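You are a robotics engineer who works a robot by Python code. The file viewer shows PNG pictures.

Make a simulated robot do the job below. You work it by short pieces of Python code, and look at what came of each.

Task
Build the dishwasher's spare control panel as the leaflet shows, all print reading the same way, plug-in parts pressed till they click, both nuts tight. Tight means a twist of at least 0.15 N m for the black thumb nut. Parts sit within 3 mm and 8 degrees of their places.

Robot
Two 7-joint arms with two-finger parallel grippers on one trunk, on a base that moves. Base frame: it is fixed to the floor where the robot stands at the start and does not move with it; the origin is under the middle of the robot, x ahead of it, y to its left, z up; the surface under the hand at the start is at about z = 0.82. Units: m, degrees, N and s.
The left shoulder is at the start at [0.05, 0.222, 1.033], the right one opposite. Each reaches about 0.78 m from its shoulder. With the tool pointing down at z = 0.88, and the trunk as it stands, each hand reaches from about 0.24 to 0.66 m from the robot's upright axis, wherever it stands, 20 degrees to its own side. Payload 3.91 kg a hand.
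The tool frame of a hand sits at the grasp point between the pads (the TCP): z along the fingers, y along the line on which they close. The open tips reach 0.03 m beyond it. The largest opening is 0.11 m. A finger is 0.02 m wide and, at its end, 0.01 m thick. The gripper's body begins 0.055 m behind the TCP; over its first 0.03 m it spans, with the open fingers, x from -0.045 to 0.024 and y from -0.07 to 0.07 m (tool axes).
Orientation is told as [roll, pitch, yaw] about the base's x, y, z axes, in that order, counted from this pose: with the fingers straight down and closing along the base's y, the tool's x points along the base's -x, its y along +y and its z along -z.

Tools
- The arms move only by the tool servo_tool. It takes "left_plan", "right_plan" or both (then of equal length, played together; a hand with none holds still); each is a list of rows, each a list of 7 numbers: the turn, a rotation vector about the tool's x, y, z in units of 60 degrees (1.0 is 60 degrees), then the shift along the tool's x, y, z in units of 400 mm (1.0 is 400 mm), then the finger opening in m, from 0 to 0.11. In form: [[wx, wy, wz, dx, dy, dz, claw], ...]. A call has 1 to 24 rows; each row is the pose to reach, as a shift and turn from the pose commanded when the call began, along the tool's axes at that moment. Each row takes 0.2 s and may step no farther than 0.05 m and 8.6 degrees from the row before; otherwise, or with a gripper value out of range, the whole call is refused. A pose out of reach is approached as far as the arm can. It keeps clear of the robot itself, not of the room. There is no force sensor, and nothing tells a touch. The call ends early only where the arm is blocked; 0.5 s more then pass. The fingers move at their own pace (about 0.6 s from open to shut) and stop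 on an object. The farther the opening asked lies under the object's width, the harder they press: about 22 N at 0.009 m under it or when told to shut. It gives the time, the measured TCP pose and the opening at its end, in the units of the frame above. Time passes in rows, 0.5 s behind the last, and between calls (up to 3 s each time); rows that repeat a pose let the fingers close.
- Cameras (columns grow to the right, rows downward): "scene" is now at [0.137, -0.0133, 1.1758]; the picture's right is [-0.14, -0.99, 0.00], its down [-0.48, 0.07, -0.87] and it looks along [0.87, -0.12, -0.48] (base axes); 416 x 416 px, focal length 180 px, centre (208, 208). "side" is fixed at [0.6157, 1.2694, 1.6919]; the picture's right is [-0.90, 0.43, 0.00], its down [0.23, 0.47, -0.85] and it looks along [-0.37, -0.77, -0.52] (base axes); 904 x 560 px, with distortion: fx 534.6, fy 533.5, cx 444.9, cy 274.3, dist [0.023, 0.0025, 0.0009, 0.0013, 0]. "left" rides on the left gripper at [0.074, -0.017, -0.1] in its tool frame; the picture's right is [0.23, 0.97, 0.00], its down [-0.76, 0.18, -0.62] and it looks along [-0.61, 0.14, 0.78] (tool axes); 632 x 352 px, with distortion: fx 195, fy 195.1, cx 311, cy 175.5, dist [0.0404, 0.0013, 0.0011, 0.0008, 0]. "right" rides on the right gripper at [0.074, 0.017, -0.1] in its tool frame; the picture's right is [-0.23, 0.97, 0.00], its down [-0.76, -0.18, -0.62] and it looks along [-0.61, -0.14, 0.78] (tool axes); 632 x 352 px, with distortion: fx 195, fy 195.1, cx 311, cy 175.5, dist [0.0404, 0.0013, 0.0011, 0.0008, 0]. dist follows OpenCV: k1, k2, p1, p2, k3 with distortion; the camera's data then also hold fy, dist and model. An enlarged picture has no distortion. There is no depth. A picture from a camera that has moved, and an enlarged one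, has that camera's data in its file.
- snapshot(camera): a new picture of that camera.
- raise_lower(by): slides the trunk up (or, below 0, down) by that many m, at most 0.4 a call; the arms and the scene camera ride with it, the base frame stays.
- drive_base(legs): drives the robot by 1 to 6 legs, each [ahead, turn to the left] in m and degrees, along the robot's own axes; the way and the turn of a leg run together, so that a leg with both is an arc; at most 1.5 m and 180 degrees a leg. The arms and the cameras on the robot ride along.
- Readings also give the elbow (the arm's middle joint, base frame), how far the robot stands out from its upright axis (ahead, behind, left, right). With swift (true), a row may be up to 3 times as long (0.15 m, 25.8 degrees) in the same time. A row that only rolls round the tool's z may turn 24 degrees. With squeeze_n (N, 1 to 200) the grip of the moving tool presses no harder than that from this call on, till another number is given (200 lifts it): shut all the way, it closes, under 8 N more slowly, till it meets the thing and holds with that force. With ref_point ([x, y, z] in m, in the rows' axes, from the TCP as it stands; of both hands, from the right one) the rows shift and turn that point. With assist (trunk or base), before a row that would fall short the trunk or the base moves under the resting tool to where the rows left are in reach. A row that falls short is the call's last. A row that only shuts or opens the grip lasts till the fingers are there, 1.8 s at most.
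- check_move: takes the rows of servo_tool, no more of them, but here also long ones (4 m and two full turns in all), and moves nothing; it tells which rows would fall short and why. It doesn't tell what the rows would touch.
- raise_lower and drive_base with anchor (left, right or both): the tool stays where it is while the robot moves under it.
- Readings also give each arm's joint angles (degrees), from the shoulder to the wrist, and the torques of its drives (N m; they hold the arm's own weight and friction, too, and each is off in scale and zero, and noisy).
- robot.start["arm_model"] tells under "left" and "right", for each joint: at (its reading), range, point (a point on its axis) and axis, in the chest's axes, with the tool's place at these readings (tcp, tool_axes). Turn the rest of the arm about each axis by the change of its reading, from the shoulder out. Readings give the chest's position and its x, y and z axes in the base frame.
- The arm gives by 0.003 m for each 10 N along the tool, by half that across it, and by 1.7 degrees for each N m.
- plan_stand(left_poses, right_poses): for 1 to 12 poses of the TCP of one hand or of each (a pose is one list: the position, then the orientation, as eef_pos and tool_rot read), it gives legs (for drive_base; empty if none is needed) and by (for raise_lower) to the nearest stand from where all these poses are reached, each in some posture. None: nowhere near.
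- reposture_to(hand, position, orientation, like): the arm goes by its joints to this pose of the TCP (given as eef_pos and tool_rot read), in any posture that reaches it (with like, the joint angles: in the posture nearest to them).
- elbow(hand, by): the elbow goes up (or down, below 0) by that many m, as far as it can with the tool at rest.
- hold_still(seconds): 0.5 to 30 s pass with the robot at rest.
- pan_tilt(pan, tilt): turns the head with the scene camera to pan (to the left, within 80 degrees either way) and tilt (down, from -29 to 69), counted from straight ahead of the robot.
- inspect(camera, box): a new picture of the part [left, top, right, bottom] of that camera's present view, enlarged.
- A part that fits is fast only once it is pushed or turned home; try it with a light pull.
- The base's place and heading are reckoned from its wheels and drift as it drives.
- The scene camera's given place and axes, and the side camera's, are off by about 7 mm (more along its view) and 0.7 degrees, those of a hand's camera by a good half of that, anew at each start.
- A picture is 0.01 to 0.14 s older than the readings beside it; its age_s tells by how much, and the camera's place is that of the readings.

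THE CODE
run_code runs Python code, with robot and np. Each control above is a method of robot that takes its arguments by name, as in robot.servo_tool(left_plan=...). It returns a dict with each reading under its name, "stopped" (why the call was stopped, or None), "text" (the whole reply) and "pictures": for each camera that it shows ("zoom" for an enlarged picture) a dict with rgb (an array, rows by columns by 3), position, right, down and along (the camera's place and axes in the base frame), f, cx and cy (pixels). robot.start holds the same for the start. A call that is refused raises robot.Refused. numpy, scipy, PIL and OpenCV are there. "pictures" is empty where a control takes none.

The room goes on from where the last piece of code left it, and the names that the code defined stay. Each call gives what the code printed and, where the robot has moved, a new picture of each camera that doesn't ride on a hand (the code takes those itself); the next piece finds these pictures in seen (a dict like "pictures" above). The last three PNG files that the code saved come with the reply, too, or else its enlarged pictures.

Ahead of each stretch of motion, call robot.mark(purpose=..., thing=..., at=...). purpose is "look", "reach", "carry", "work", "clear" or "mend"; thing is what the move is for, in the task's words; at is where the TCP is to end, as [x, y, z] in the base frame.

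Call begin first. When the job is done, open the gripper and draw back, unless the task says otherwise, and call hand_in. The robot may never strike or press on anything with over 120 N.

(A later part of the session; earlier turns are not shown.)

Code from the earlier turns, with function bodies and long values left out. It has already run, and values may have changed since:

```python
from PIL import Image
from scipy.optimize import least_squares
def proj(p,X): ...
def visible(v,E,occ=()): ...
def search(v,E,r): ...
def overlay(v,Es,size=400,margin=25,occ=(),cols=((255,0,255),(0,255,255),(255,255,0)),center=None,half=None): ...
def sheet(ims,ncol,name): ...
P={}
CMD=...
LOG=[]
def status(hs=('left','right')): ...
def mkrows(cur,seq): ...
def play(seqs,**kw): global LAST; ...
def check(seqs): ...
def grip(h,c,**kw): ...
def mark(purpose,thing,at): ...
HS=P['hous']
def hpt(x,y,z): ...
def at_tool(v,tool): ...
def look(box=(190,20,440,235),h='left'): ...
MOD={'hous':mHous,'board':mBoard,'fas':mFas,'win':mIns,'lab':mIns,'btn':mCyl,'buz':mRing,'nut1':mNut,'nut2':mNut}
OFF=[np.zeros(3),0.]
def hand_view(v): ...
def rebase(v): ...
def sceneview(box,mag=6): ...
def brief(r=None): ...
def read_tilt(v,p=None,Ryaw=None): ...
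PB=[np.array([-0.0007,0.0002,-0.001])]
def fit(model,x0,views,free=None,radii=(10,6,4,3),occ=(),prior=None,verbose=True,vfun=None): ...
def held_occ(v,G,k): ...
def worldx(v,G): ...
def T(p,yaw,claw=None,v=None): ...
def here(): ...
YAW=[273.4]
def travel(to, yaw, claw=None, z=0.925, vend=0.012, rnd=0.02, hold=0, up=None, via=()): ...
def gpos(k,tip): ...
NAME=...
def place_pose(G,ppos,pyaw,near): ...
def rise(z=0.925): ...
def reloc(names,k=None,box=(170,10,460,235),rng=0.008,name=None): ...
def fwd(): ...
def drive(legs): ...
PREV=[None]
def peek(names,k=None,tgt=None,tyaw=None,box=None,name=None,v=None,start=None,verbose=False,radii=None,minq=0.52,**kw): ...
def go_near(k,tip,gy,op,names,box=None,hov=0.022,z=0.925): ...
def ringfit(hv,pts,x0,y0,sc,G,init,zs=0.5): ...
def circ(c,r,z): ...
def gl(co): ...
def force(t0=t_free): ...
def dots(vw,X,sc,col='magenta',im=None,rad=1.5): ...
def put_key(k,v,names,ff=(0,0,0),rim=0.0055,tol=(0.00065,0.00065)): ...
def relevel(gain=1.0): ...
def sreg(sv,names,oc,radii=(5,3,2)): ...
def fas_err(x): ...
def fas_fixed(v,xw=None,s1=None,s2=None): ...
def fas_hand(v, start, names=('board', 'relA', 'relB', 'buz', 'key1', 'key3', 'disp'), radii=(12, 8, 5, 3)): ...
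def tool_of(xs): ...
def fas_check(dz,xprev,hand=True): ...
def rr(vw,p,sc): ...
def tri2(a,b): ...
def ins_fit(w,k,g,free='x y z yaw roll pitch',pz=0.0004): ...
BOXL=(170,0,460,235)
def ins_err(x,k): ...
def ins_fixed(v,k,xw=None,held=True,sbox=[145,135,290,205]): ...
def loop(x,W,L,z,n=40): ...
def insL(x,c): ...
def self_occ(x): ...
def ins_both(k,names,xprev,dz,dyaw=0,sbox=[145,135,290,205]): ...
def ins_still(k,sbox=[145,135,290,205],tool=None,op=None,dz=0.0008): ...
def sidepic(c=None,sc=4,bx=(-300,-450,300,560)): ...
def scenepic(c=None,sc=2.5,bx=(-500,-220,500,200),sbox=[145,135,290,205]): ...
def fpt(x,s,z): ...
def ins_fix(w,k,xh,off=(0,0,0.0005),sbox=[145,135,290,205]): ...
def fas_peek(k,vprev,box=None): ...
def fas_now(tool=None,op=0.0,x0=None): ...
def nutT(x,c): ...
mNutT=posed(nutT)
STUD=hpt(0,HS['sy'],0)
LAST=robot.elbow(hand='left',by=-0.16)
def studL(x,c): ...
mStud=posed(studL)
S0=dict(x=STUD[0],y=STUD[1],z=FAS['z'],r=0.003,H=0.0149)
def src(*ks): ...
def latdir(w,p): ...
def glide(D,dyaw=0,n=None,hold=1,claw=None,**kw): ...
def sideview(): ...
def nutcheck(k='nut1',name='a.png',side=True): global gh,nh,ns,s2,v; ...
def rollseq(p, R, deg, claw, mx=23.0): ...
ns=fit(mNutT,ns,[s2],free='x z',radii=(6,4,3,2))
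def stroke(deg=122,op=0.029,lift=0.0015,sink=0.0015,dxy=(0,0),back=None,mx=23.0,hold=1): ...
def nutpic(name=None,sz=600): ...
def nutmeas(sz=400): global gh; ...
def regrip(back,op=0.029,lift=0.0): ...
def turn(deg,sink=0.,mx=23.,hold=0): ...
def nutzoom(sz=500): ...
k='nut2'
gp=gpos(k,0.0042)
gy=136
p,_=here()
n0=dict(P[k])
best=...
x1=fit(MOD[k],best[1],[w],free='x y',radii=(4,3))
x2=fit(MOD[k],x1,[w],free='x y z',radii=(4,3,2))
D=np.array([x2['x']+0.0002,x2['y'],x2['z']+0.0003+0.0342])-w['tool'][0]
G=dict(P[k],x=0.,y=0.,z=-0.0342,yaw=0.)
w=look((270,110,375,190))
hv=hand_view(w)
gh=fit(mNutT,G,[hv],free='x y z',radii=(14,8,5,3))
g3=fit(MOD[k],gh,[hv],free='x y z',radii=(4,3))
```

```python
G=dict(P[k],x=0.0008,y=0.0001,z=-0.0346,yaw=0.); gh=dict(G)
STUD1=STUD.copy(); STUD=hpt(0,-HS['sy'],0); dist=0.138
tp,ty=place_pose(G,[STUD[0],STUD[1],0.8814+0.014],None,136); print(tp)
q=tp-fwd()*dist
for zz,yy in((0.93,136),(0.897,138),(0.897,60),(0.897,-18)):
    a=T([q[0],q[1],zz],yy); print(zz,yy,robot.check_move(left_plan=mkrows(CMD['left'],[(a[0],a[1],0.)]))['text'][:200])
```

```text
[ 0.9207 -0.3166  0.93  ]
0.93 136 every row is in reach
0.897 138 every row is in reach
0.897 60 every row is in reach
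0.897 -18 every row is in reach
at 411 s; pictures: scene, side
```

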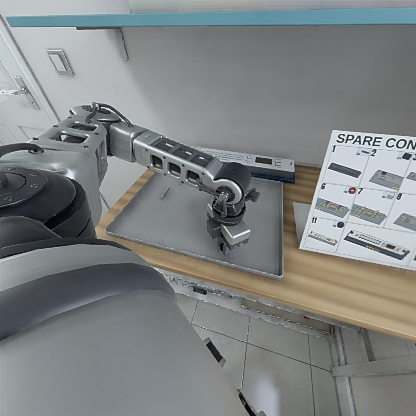

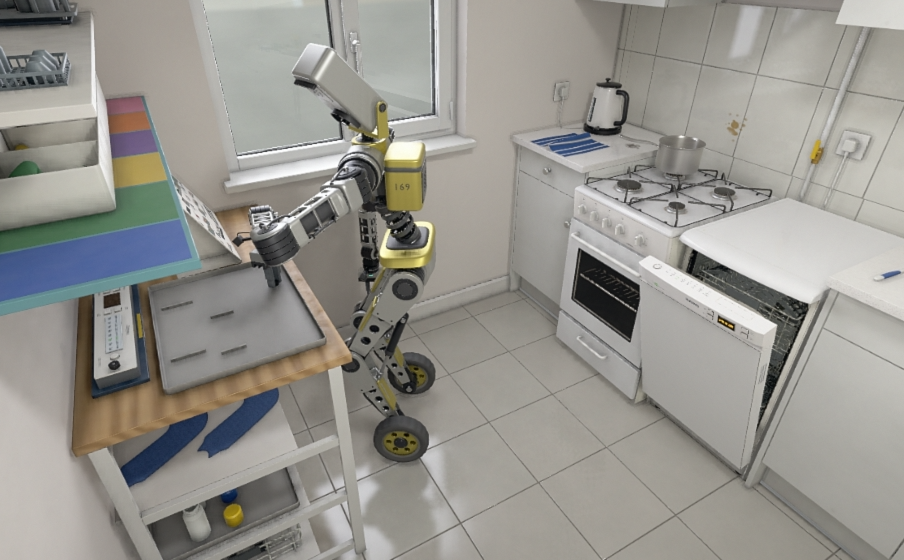

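```python
OFF[:]=[np.zeros(3),0.]; mark('carry',NAME[k],tp)
travel([q[0],q[1],0.932],136,z=0.932); brief()
drive([[dist,0]]); brief(); status(('left',))
w=look(BOXL); Image.fromarray(w['rgb']).resize((w['rgb'].shape[1]*2//3,w['rgb'].shape[0]*2//3)).save('a.png')
```

```text
err [ 2.8 -0.9 -3.2] rot [ 0.43 -0.27  0.06] w 0.021 tau [12.65, 0.91, 2.24, 0.74, -0.16, -0.14, 0.09] q7 -9.2 elb z 1.1251 t 413.3
base [0.2254, -0.294, -28.4] chest [0.2273, -0.2922, 1.1373]
err [0.  0.  0.5] rot [ 0.43 -0.41 -0.24] w 0.021 tau [12.33, -0.21, 2.57, 0.1, -0.06, 0.09, -0.04] q7 -9.0 elb z 1.1229 t 414.9
left pos [ 0.9203 -0.3088  0.9283] rpy [-0.6, 0.0, 136.2] err mm [0.  0.  0.5] rot [ 0.43 -0.41 -0.24] w 0.021 elbow [0.6719, -0.1643, 1.1229] q [87.3, 24.4, -87.8, 30.7, -92.7, 88.5, -9.0]
t 414.9 base [0.2254, -0.294, -28.4] chest [0.2273, -0.2922, 1.1373] stopped None
at 415 s; pictures: scene, side, a.png
```

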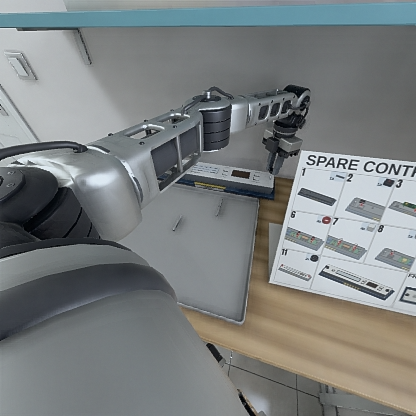

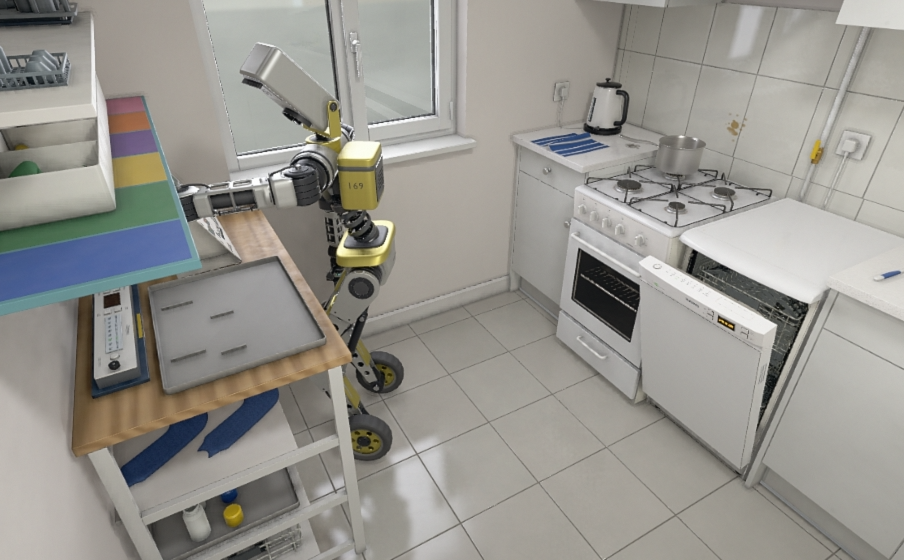

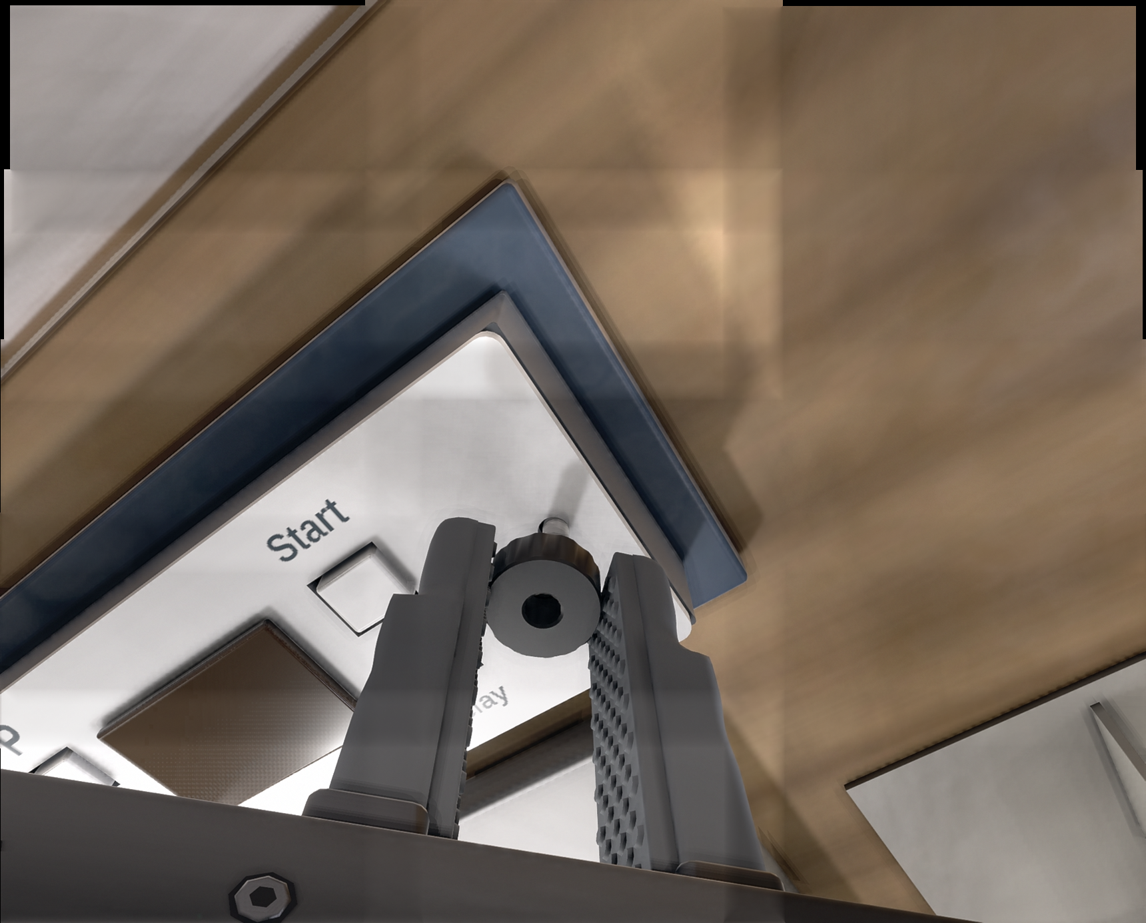

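```python
v=reloc(['fas'],k,box=BOXL,name='a.png'); PREV[0]=None
v=peek(['fas'],k,v=v,start=v['tool'],radii=(4,3,2),name='a.png'); rebase(v)
S1=dict(S0,x=STUD[0],y=STUD[1]); nh=worldx(v,gh); print('nut',nh['x']-STUD[0],nh['y']-STUD[1],nh['z'])
Image.fromarray(overlay(v,np.vstack([mStud(S1,v['position']),mNutT(nh,v['position'])]),700,60)).save('b.png')
s1=sceneview([240,125,305,194]); 
im=dots(s1,np.vstack([mStud(S1,s1['position']),mNutT(nh,s1['position'])])[::3,:3],5,rad=1); c=(proj(s1,np.array([STUD+[0,0,0.02]]))[0]*5).astype(int); im.crop((c[0]-350,c[1]-350,c[0]+350,c[1]+300)).save('c.png')
```

```text
coarse 125.9990756119104 (np.float64(0.0), np.float64(0.0), -0.7)
x=-0.30(0.08) y=0.80(0.07) z=-3.53(0.19) yaw=0.25(0.04) roll=0.00(0.05) pitch=0.00(0.05) | n 61 / 68 inl 0.67 med 0.30
  tool [ 0.923  -0.3166  0.9247] [ -0.61  -0.04 135.85] -cmd [-0.3   0.8  -3.53] good 41/68
base in world [ 0.2283 -0.2945] dz -0.0031 dyaw -0.6
  tool [ 0.923  -0.3165  0.9247] [ -0.61  -0.05 135.84] -cmd [-0.01  0.02 -0.02] q 0.67 of 67
base in world [ 0.2283 -0.2945] dz -0.0031 dyaw -0.6
nut 0.0025755129391293874 0.0002995129391651363 0.8901139537423423
at 415 s; pictures: a.png, b.png, c.png
```

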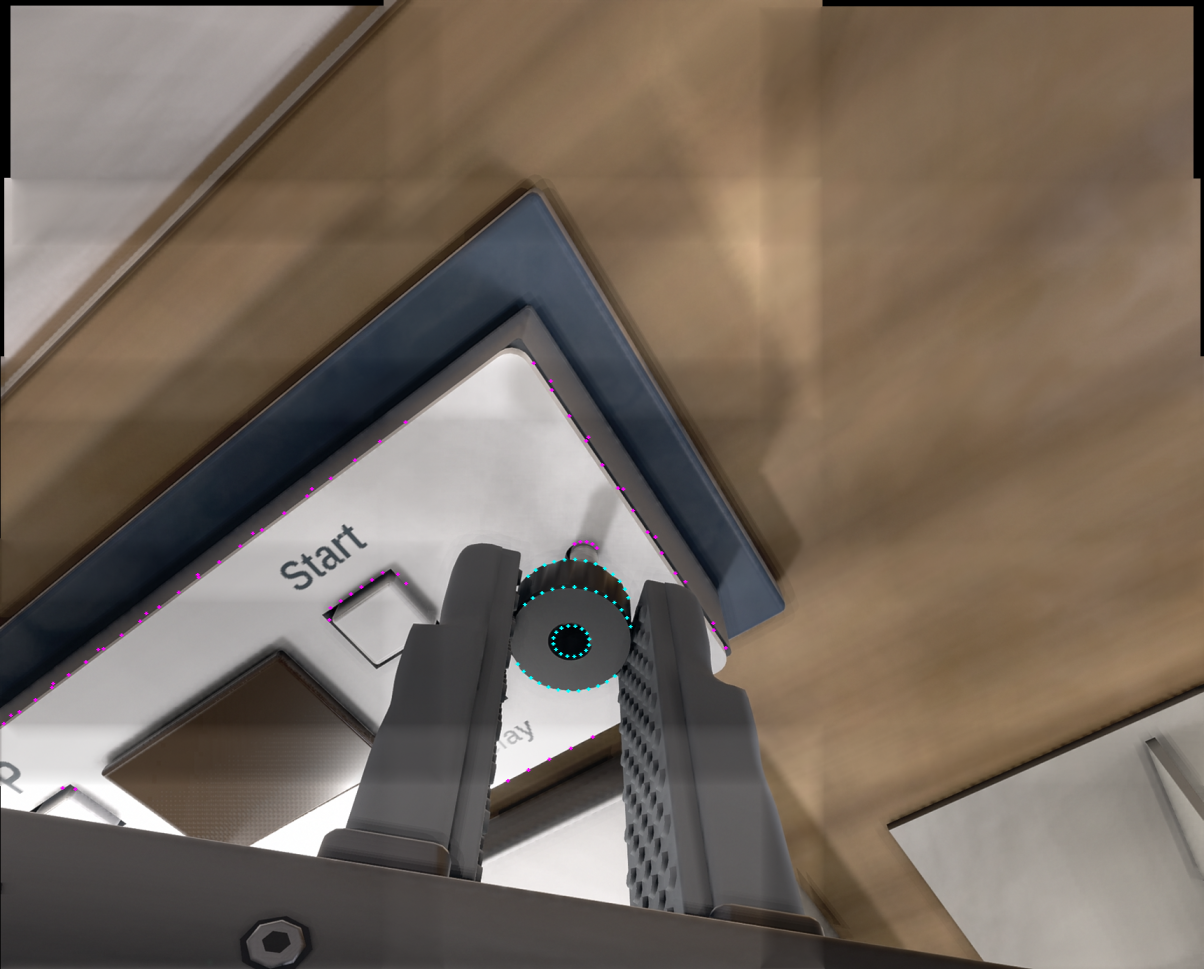

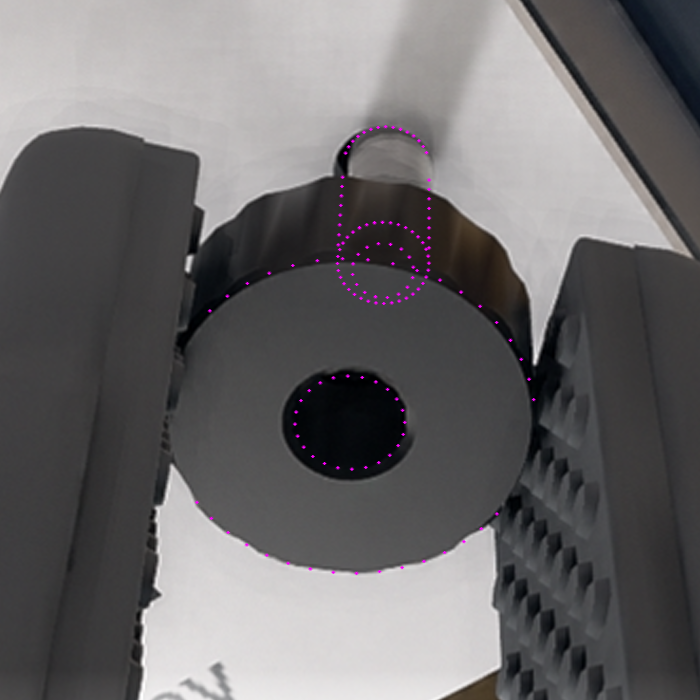

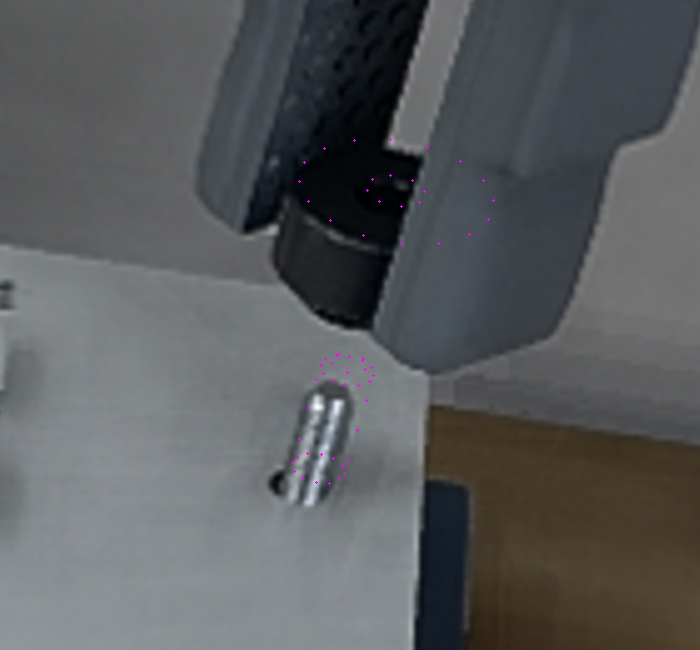

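```python
def scene_reg(s1,S):
    # shift the scene view so that the stud model lies on the real stud
    def vf(x,i,v):
        w=dict(v); w['position']=v['position']+x['a']*v['right']+x['b']*v['down']; return w
    E=mStud(S,s1['position'])
    x=fit(lambda x,c:E,dict(a=A0[0],b=A0[1]),[s1],radii=(4,3,2),vfun=vf); A0[:]=[x['a'],x['b']]; return vf(x,0,s1)
A0=[0.0019,-0.0026]
S1['H']=0.0142
s1r=scene_reg(s1,S1)
n0=dict(nh,x=nh['x']+0.0013,y=nh['y']-0.0008,z=nh['z']+0.0028)
occf=held_occ(at_tool(v,(v['tool'][0]+[0.0013,-0.0008,0.0028],v['tool'][1])),G,k)
print(len(occf))
ns=fit(MOD[k],n0,[s1r],free='y z',radii=(4,3,2),occ=occf[:-1] if len(occf)>2 else occf)
Image.fromarray(overlay(s1r,np.vstack([mStud(S1,s1r['position']),MOD[k](ns,s1r['position'])]),900,15)).save('a.png')
print(s1r['position'],ns)
```

```text
a=1.83(0.13) b=-2.96(0.11) | n 80 / 85 inl 0.84 med 0.36
1
Traceback (most recent call last):
  File "code211", line 13, in <module>
    ns=fit(MOD[k],n0,[s1r],free='y z',radii=(4,3,2),occ=occf[:-1] if len(occf)>2 else occf)
  File "code43", line 22, in fit
    W=np.concatenate([a[4] for a in M]); e=s.fun[:nE]
ValueError: need at least one array to concatenate
at 415 s; pictures: none, as the robot has not moved
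```

```python
def mNutHalf(x,cam):
    E=MOD['nut2'](x,cam); E0=MOD['nut2'](n0,cam)
    return E[E0[:,1]>n0['y']-0.001]
ns=fit(mNutHalf,n0,[s1r],free='y z',radii=(5,4,3,2))
Image.fromarray(overlay(s1r,np.vstack([mStud(S1,s1r['position']),mNutHalf(ns,s1r['position'])]),900,15)).save('a.png')
print(s1r['position'],ns)
def solve_off(v,s1r,ns,stud_h):
    # stud_h: stud base as the hand view places it; unknown: shift of the hand (and nut) from where it was located
    nh=worldx(v,gh); nt=np.array([nh['x'],nh['y'],nh['z']+nh['H']]); st=np.array([S1['x'],S1['y'],S1['z']])
    u1=proj(v,stud_h[None])[0]; u2=proj(s1r,np.array([[ns['x'],ns['y'],ns['z']+ns['H']]]))[0]
    s_h=v['f']/np.linalg.norm(st-v['position'])/1000; s_s=s1r['f']/np.linalg.norm(st-s1r['position'])/1000
    f=lambda d:np.r_[(proj(v,(st-d/1000)[None])[0]-u1)/s_h,(proj(s1r,(nt+d/1000)[None])[0]-u2)/s_s]
    s=least_squares(f,np.zeros(3)); o=np.array([nh['x'],nh['y'],nh['z']])+s.x/1000-st-[0,0,S1['H']]
    print('hand shift',s.x.round(2),'res mm',s.fun.round(2),'nut - stud tip mm',(o*1000).round(2)); return o
l,d=latdir(v,STUD); SH=np.array([S1['x'],S1['y'],S1['z']])+np.r_[0.00025*l+0.0004*d,0]
o=solve_off(v,s1r,ns,SH)
```

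```text
y=-316.73(0.16) z=891.57(0.18) | n 44 / 45 inl 0.95 med 0.53
[ 0.3571 -0.2839  1.2483] {'x': np.float64(0.9239006439694145), 'y': np.float64(-0.31673389770064286), 'z': np.float64(0.8915725046878463), 'r': np.float64(0.010693152902667478), 'ri': np.float64(0.0031732290593184725), 'H': np.float64(0.012965263402161484), 'yaw': np.float64(135.84349994551042)}
hand shift [ 1.14 -0.73  1.64] res mm [-0.26  0.11 -0.22 -0.12] nut - stud tip mm [ 3.72 -0.43 11.07]
at 415 s; pictures: a.png
```

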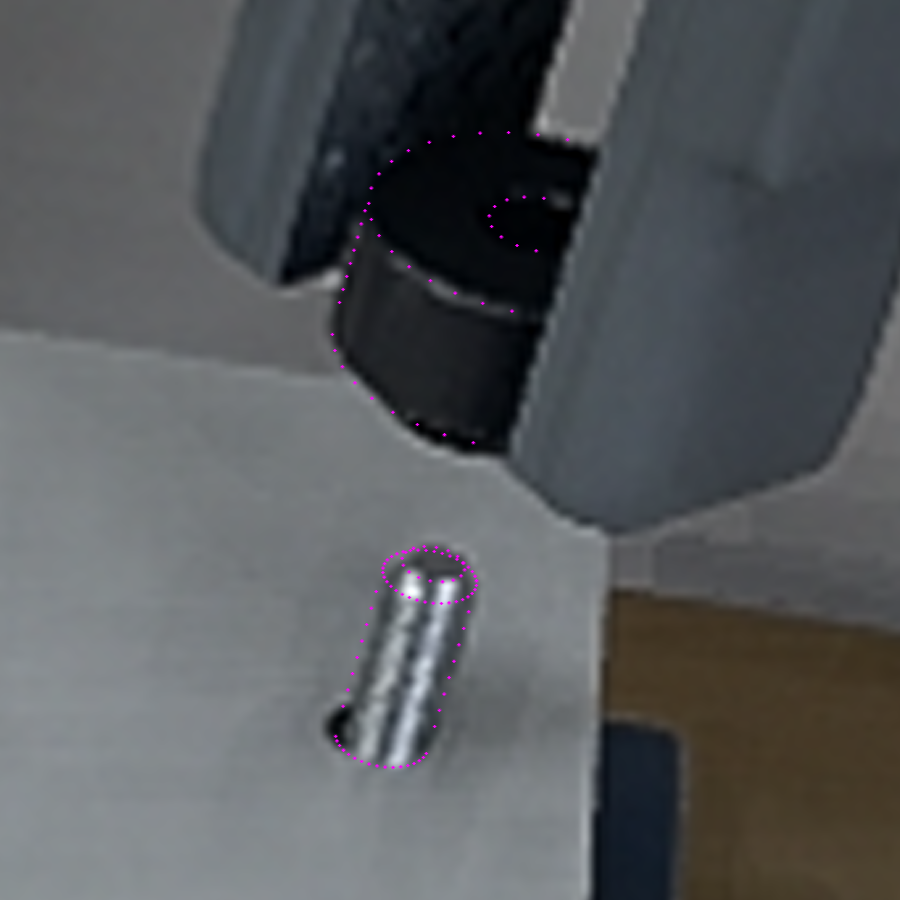

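```python
mark('carry','thumb nut',[STUD[0],STUD[1],0.918])
glide([-o[0]+0.0001,-o[1],0.0026-o[2]]); brief()
def restud():
    global v,s1r,ns,n0,o
    vp=v; v=fas_peek(k,v); s1=sceneview([240,125,305,194]); s1r=dict(s1); s1r['position']=s1['position']+A0[0]*s1['right']+A0[1]*s1['down']
    return vp
vp=restud(); s1r=scene_reg(sceneview([240,125,305,194]),S1)
dd=v['tool'][0]-vp['tool'][0]; n0=dict(ns,x=ns['x']+dd[0],y=ns['y']+dd[1],z=ns['z']+dd[2])
ns=fit(mNutHalf,n0,[s1r],free='y z',radii=(5,4,3,2)); o=solve_off(v,s1r,ns,SH); nh=worldx(v,gh)
sheet([overlay(v,np.vstack([mStud(S1,v['position']),mNutT(nh,v['position'])]),600,60),overlay(s1r,np.vstack([mStud(S1,s1r['position']),mNutHalf(ns,s1r['position'])]),600,15)],2,'a.png')
```

```text
err [ 0.7  2.6 -1.5] rot [ 0.43 -0.41 -0.24] w 0.021 tau [11.88, 0.58, 2.78, 0.21, -0.06, -0.03, -0.02] q7 -7.0 elb z 1.1211 t 416.8
  tool [ 0.9199 -0.3161  0.9172] [ -0.58  -0.02 135.85] -cmd [0.51 0.06 1.  ] q 0.88 of 58
a=2.85(0.13) b=-2.39(0.13) | n 68 / 85 inl 0.82 med 0.38
y=-316.30(0.17) z=882.02(0.19) | n 43 / 45 inl 0.93 med 0.66
hand shift [ 0.45 -0.55  0.07] res mm [-0.48  0.2  -0.41 -0.23] nut - stud tip mm [-0.09  0.23  2.03]
at 417 s; pictures: scene, side, a.png
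```

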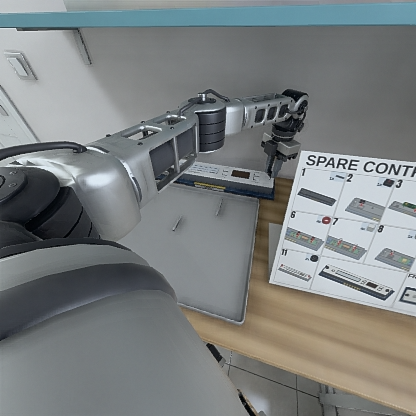

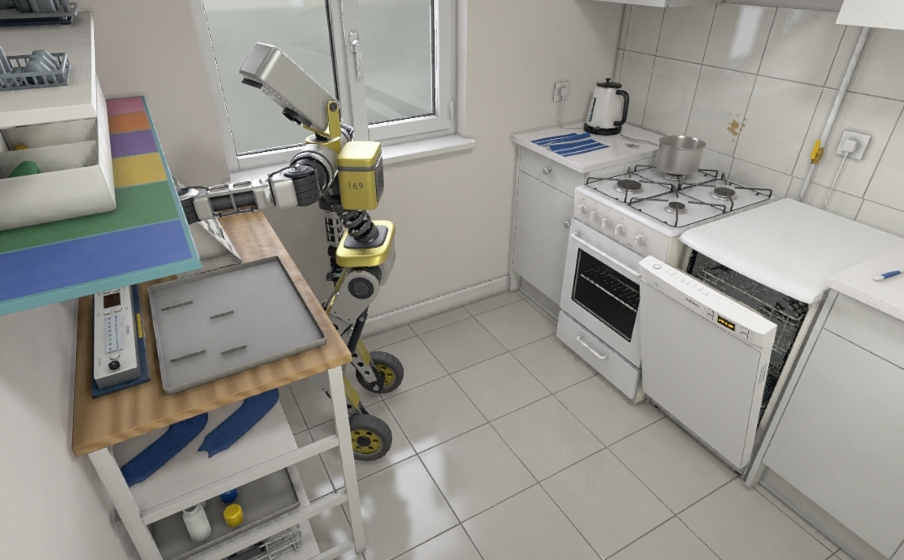

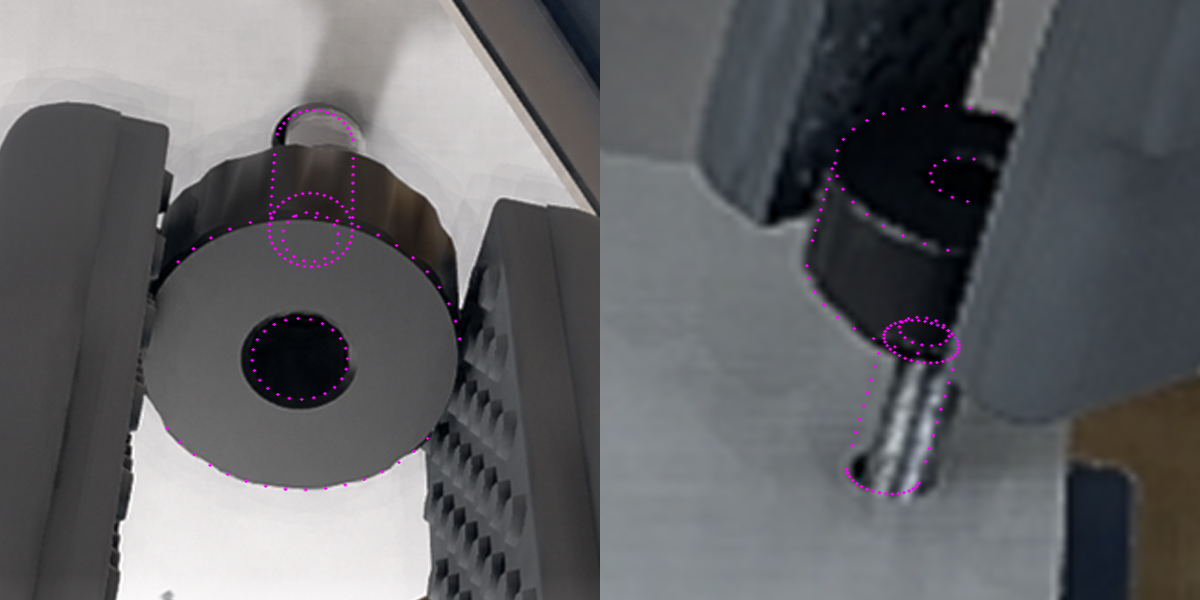

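```python
s1=sceneview([240,125,305,194]); s1r=dict(s1); s1r['position']=s1['position']+0.00185*s1['right']-0.00290*s1['down']
ns=fit(mNutHalf,dict(ns,y=ns['y']+0.001),[s1r],free='y z',radii=(5,4,3,2))
SH=np.array([S1['x'],S1['y'],S1['z']])+np.r_[0.0008*l-0.0002*d,0]
o=solve_off(v,s1r,ns,SH)
sheet([overlay(v,np.vstack([mStud(dict(S1,x=SH[0],y=SH[1]),v['position']),mNutT(nh,v['position'])]),600,60),overlay(s1r,np.vstack([mStud(S1,s1r['position']),mNutHalf(ns,s1r['position'])]),600,15)],2,'a.png')
```

```text
y=-315.24(0.17) z=882.40(0.19) | n 43 / 45 inl 0.93 med 0.62
hand shift [0.4  0.35 0.41] res mm [-0.29  0.12 -0.25 -0.14] nut - stud tip mm [-0.13  1.13  2.38]
at 417 s; pictures: a.png
```

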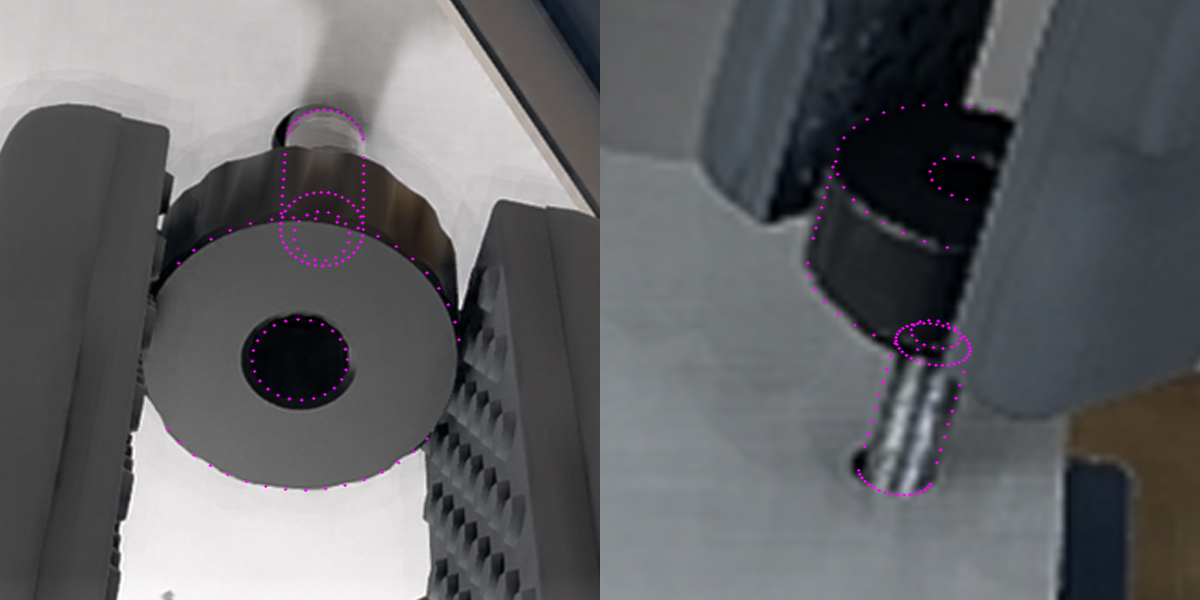

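```python
mark('carry','thumb nut',[STUD[0],STUD[1],0.911])
t_free=np.array(LAST['left_joint torques'])
glide([0.0001,-0.0011,-0.0062],hold=0); brief(); print('F',force(t_free))
def scheck():
    global v,s1r,ns,n0,o,nh
    vp=v; v=fas_peek(k,v); s1=sceneview([240,125,305,194]); s1r=dict(s1); s1r['position']=s1['position']+0.00185*s1['right']-0.00290*s1['down']
    dd=v['tool'][0]-vp['tool'][0]; n0=dict(ns,x=ns['x']+dd[0],y=ns['y']+dd[1],z=ns['z']+dd[2])
    ns=fit(mNutHalf,n0,[s1r],free='y z',radii=(5,4,3,2)); o=solve_off(v,s1r,ns,SH); nh=worldx(v,gh)
    sheet([overlay(v,np.vstack([mStud(dict(S1,x=SH[0],y=SH[1]),v['position']),mNutT(nh,v['position'])]),600,60),overlay(s1r,np.vstack([mStud(S1,s1r['position']),mNutHalf(ns,s1r['position'])]),600,15)],2,'a.png')
scheck()
```

```text
err [ 0.1  0.3 -2.2] rot [ 0.5  -0.34 -0.24] w 0.021 tau [12.37, -0.04, 2.82, 0.38, -0.08, 0.11, 0.03] q7 -7.2 elb z 1.119 t 418.0
F [-0.4 -0.8  0.9]
  tool [ 0.9195 -0.3167  0.9104] [ -0.64  -0.07 135.81] -cmd [-0.01  0.55  0.31] q 0.86 of 54
y=-316.80(0.16) z=875.63(0.18) | n 44 / 45 inl 0.93 med 0.56
hand shift [ 0.47 -0.24  0.67] res mm [-0.76  0.31 -0.64 -0.37] nut - stud tip mm [-0.48 -0.04 -4.26]
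at 418 s; pictures: scene, side, a.png
```

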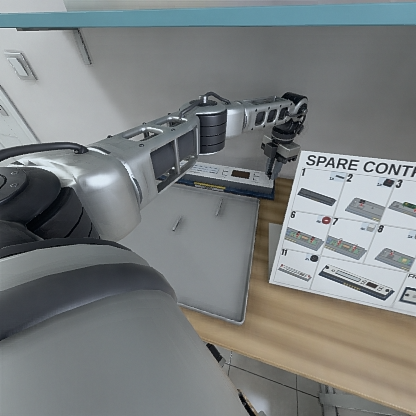

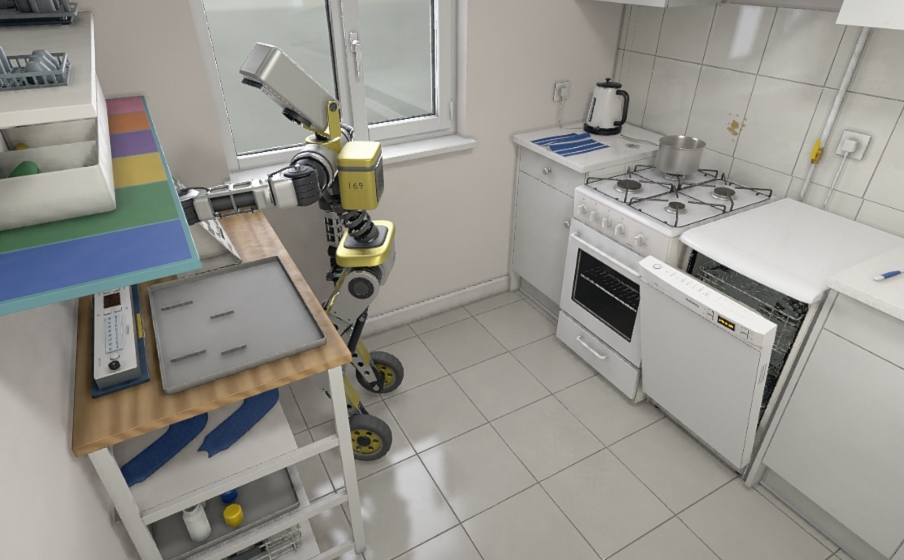

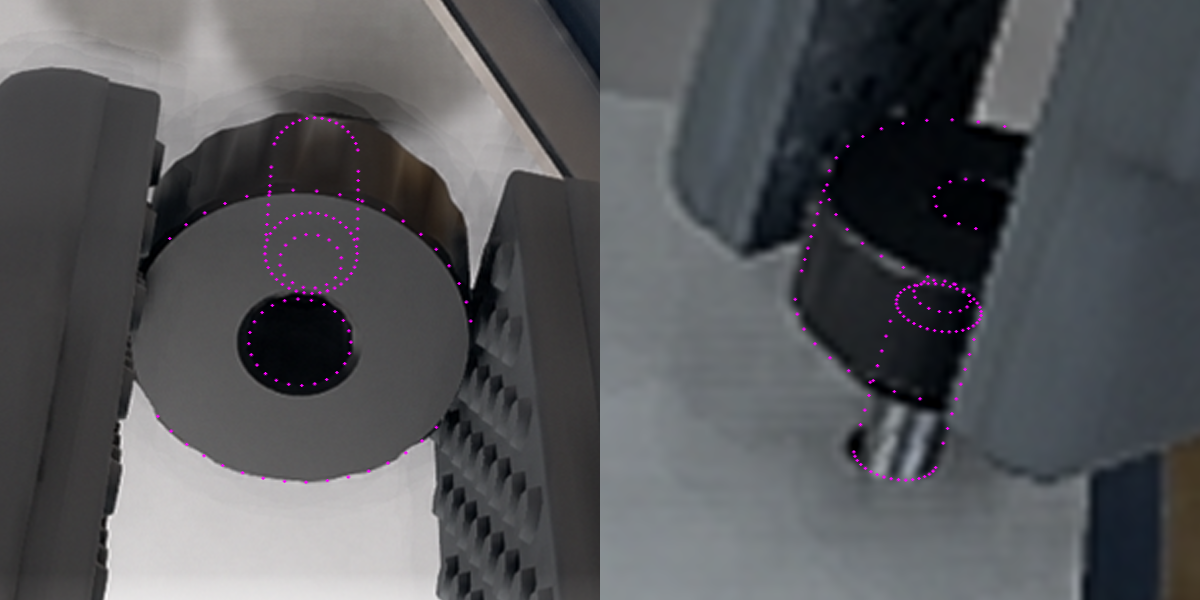

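```python
mark('work','thumb nut',[STUD[0],STUD[1],0.902])
p,R=CMD['left']; seq=[(p-[0,0,z_],R,0.) for z_ in(0.002,0.0052,0.0075,0.0083)]; p=seq[-1][0]
seq+=rollseq(p,R,157,0.); print(check({'left':seq}))
play({'left':seq+[seq[-1]]}); YAW[0]-=157; brief(); print('F',force(t_free))
im,d=nutmeas(600); DEP=[d]; Image.fromarray(im).save('a.png')
Image.fromarray(scenepic(STUD+[0,0,0.012],sc=5,bx=(-350,-300,350,300),sbox=[240,125,305,194])).save('b.png')
```

```text
True
err [ 0.5  2.1 -0.9] rot [ 0.3  -0.33 -0.04] w 0.021 tau [10.91, 0.56, 2.3, 0.23, -0.27, 0.07, 0.07] q7 -164.4 elb z 1.115 t 420.9
F [-0.3  0.1 -1.7]
   nut in hand z -34.88 y 0.02  tip depth 2.21 (area 678)
at 421 s; pictures: scene, side, a.png, b.png
```

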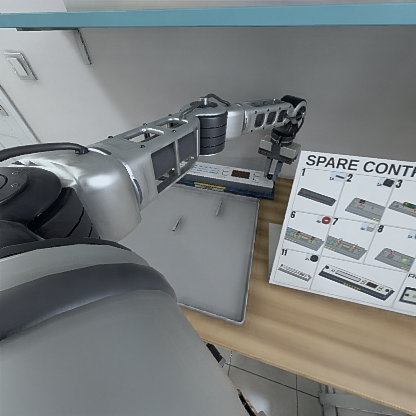

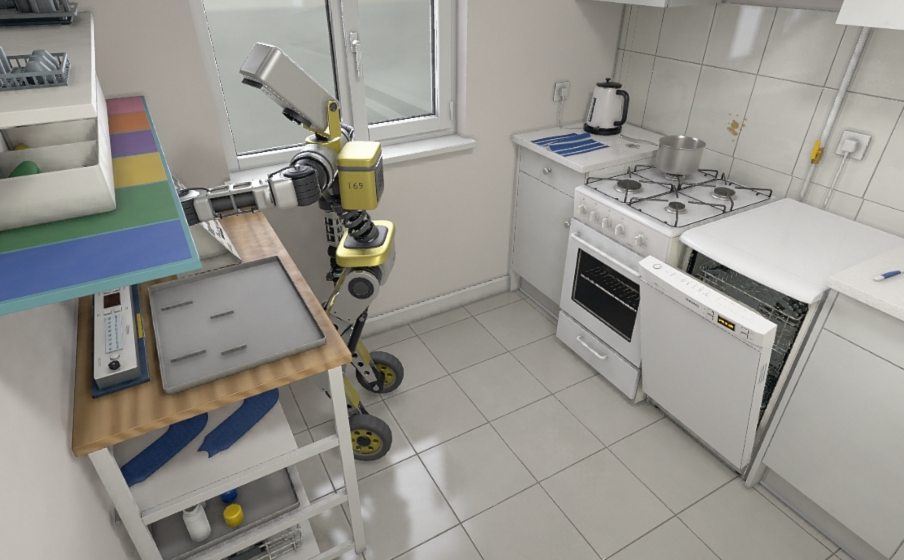

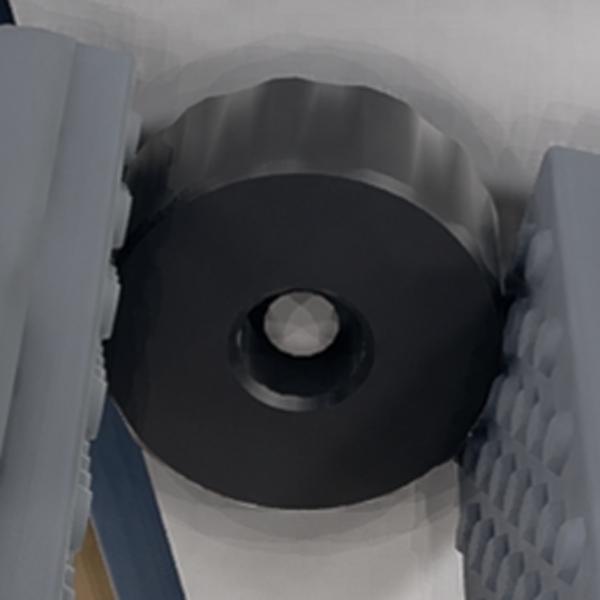

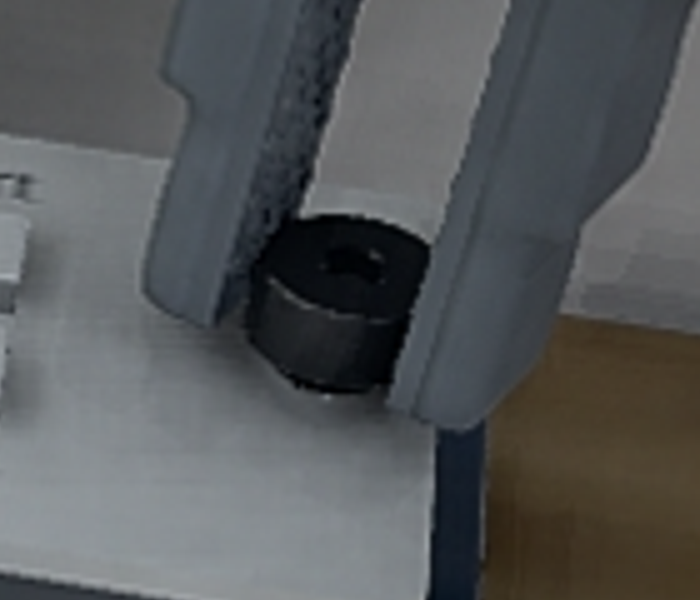

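```python
ims=[]
mark('work','thumb nut',[STUD[0],STUD[1],0.900])
for i in range(5):
    stroke(deg=158,lift=0.0008,sink=0.0012); brief()
    im,d=nutmeas(); ims.append(im); DEP.append(d)
    if DEP[-2]-d<0.1 or LAST['left_joint torques'][6]<-0.15: break
sheet(ims,3,'a.png')
Image.fromarray(scenepic(STUD+[0,0,0.012],sc=5,bx=(-350,-300,350,300),sbox=[240,125,305,194])).save('b.png')
```

```text
err [0.2 0.  0.1] rot [ 0.4  -0.36 -0.44] w 0.0206 tau [11.5, -0.75, 2.29, 0.55, 0.0, 0.12, -0.01] q7 -164.5 elb z 1.1154 t 426.0
   nut in hand z -34.62 y 0.01  tip depth 1.77 (area 693)
err [0.  0.1 0.3] rot [ 0.37 -0.14 -0.24] w 0.0206 tau [11.75, -1.53, 2.53, 0.51, 0.07, -0.54, 0.01] q7 -164.5 elb z 1.1123 t 431.1
   nut in hand z -34.43 y 0.06  tip depth 1.31 (area 698)
err [ 0.4  1.1 -0.2] rot [ 0.4  -0.36 -0.14] w 0.021 tau [12.12, 0.02, 2.74, 0.65, -0.17, -0.02, 0.12] q7 -164.3 elb z 1.1135 t 436.2
   nut in hand z -34.79 y 0.09  tip depth 0.92 (area 711)
err [-0.4  0.6 -0. ] rot [ 0.36 -0.46 -0.14] w 0.0209 tau [12.2, -0.35, 2.66, 0.15, -0.04, 0.04, -0.02] q7 -163.9 elb z 1.1182 t 441.3
   nut in hand z -34.37 y 0.03  tip depth 0.47 (area 732)
err [ 0.3  1.  -1. ] rot [ 0.27 -0.42 -0.14] w 0.0206 tau [10.99, 0.34, 2.22, 0.73, -0.13, -0.03, 0.05] q7 -164.4 elb z 1.1139 t 446.5
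   nut in hand z -35.50 y 0.14  tip depth 0.46 (area 811)
at 446 s; pictures: scene, side, a.png, b.png
```

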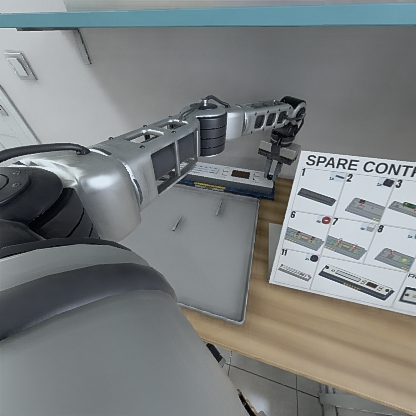

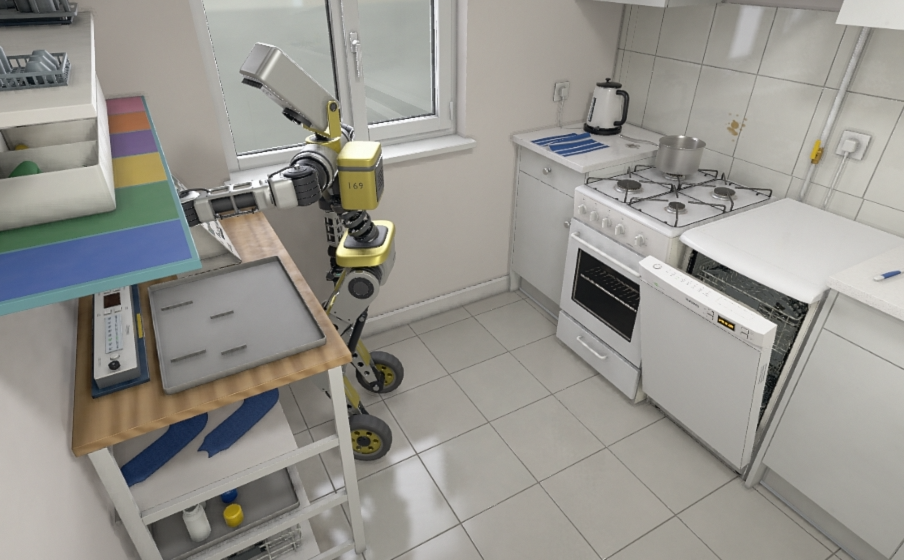

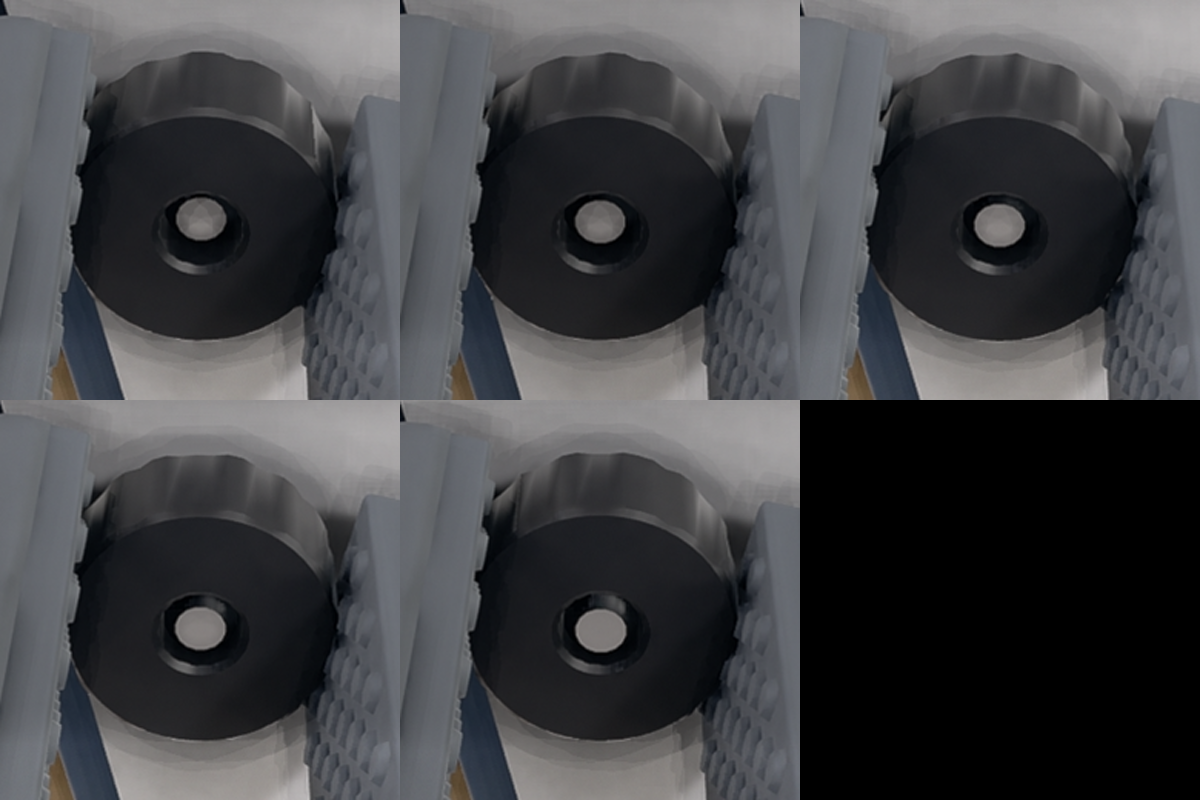

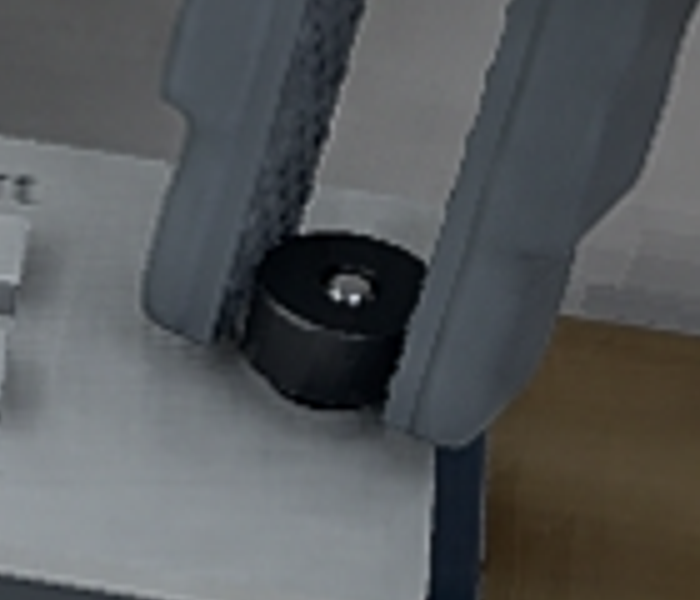

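```python
print(LAST['t'],YAW,LAST['left_joint angles'])
mark('work','thumb nut',[STUD[0],STUD[1],0.899])
regrip(158,lift=-0.0003); brief(); ims=[nutzoom()]
turn(115,sink=0.0004); brief(); ims.append(nutzoom())
sheet(ims,2,'a.png')
```

```text
446.5 [np.float64(-21.15253541158515)] [84.6, 25.7, -87.2, 33.5, -93.5, 86.1, -164.4]
err [0.2 0.9 0.8] rot [ 0.5  -0.05  0.16] w 0.021 tau [12.23, 0.32, 2.48, 0.25, -0.15, 0.03, 0.05] q7 -6.6 elb z 1.1097 t 449.5
err [0.1 0.9 0.9] rot [ 0.41 -0.48 -0.14] w 0.0206 tau [11.28, 0.57, 2.53, 0.89, -0.04, -0.27, -0.02] q7 -121.0 elb z 1.1105 t 451.3
at 451 s; pictures: scene, side, a.png
```

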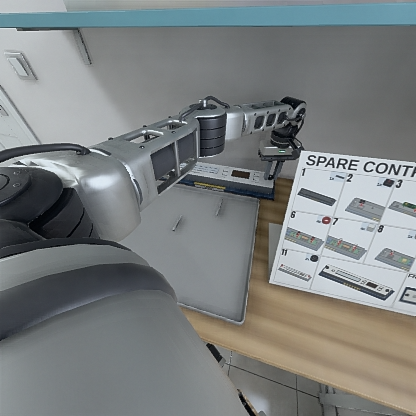

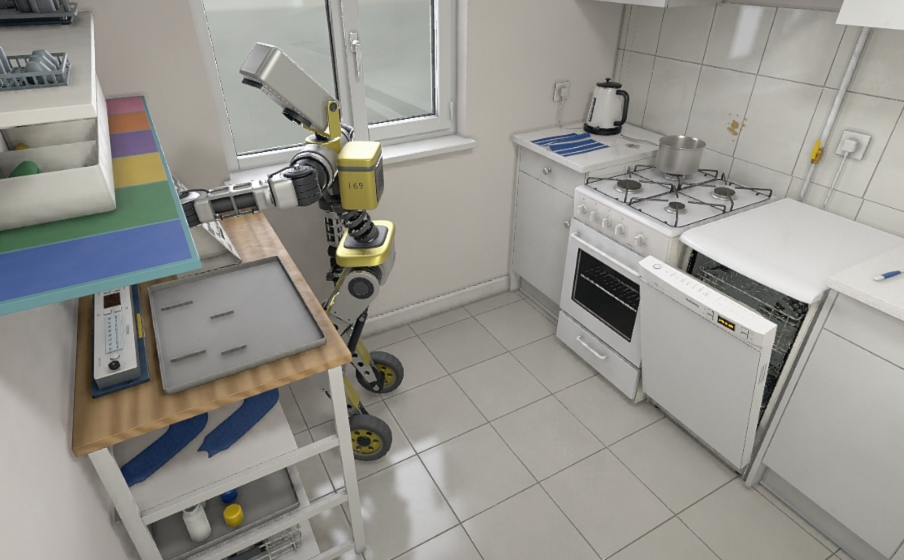

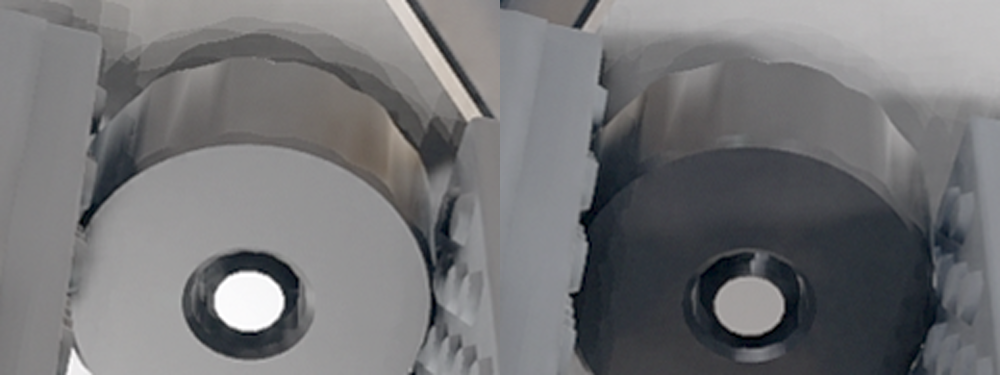

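```python
ims=[ims[-1]]
for a in (24,21):
    turn(a); brief(); ims.append(nutzoom())
    if LAST['left_joint torques'][6]<-0.27: break
sheet(ims,2,'a.png')
```

```text
err [0.4 1.  0.7] rot [ 0.29 -0.21 -0.04] w 0.0206 tau [12.45, 1.6, 2.46, 0.34, -0.49, -0.3, -0.1] q7 -145.7 elb z 1.1121 t 452.0
err [0.8 0.5 1. ] rot [ 0.42 -0.28  0.16] w 0.0205 tau [12.45, 0.6, 2.57, 0.31, -0.21, 0.18, -0.23] q7 -166.7 elb z 1.1149 t 452.8
at 453 s; pictures: scene, side, a.png
```

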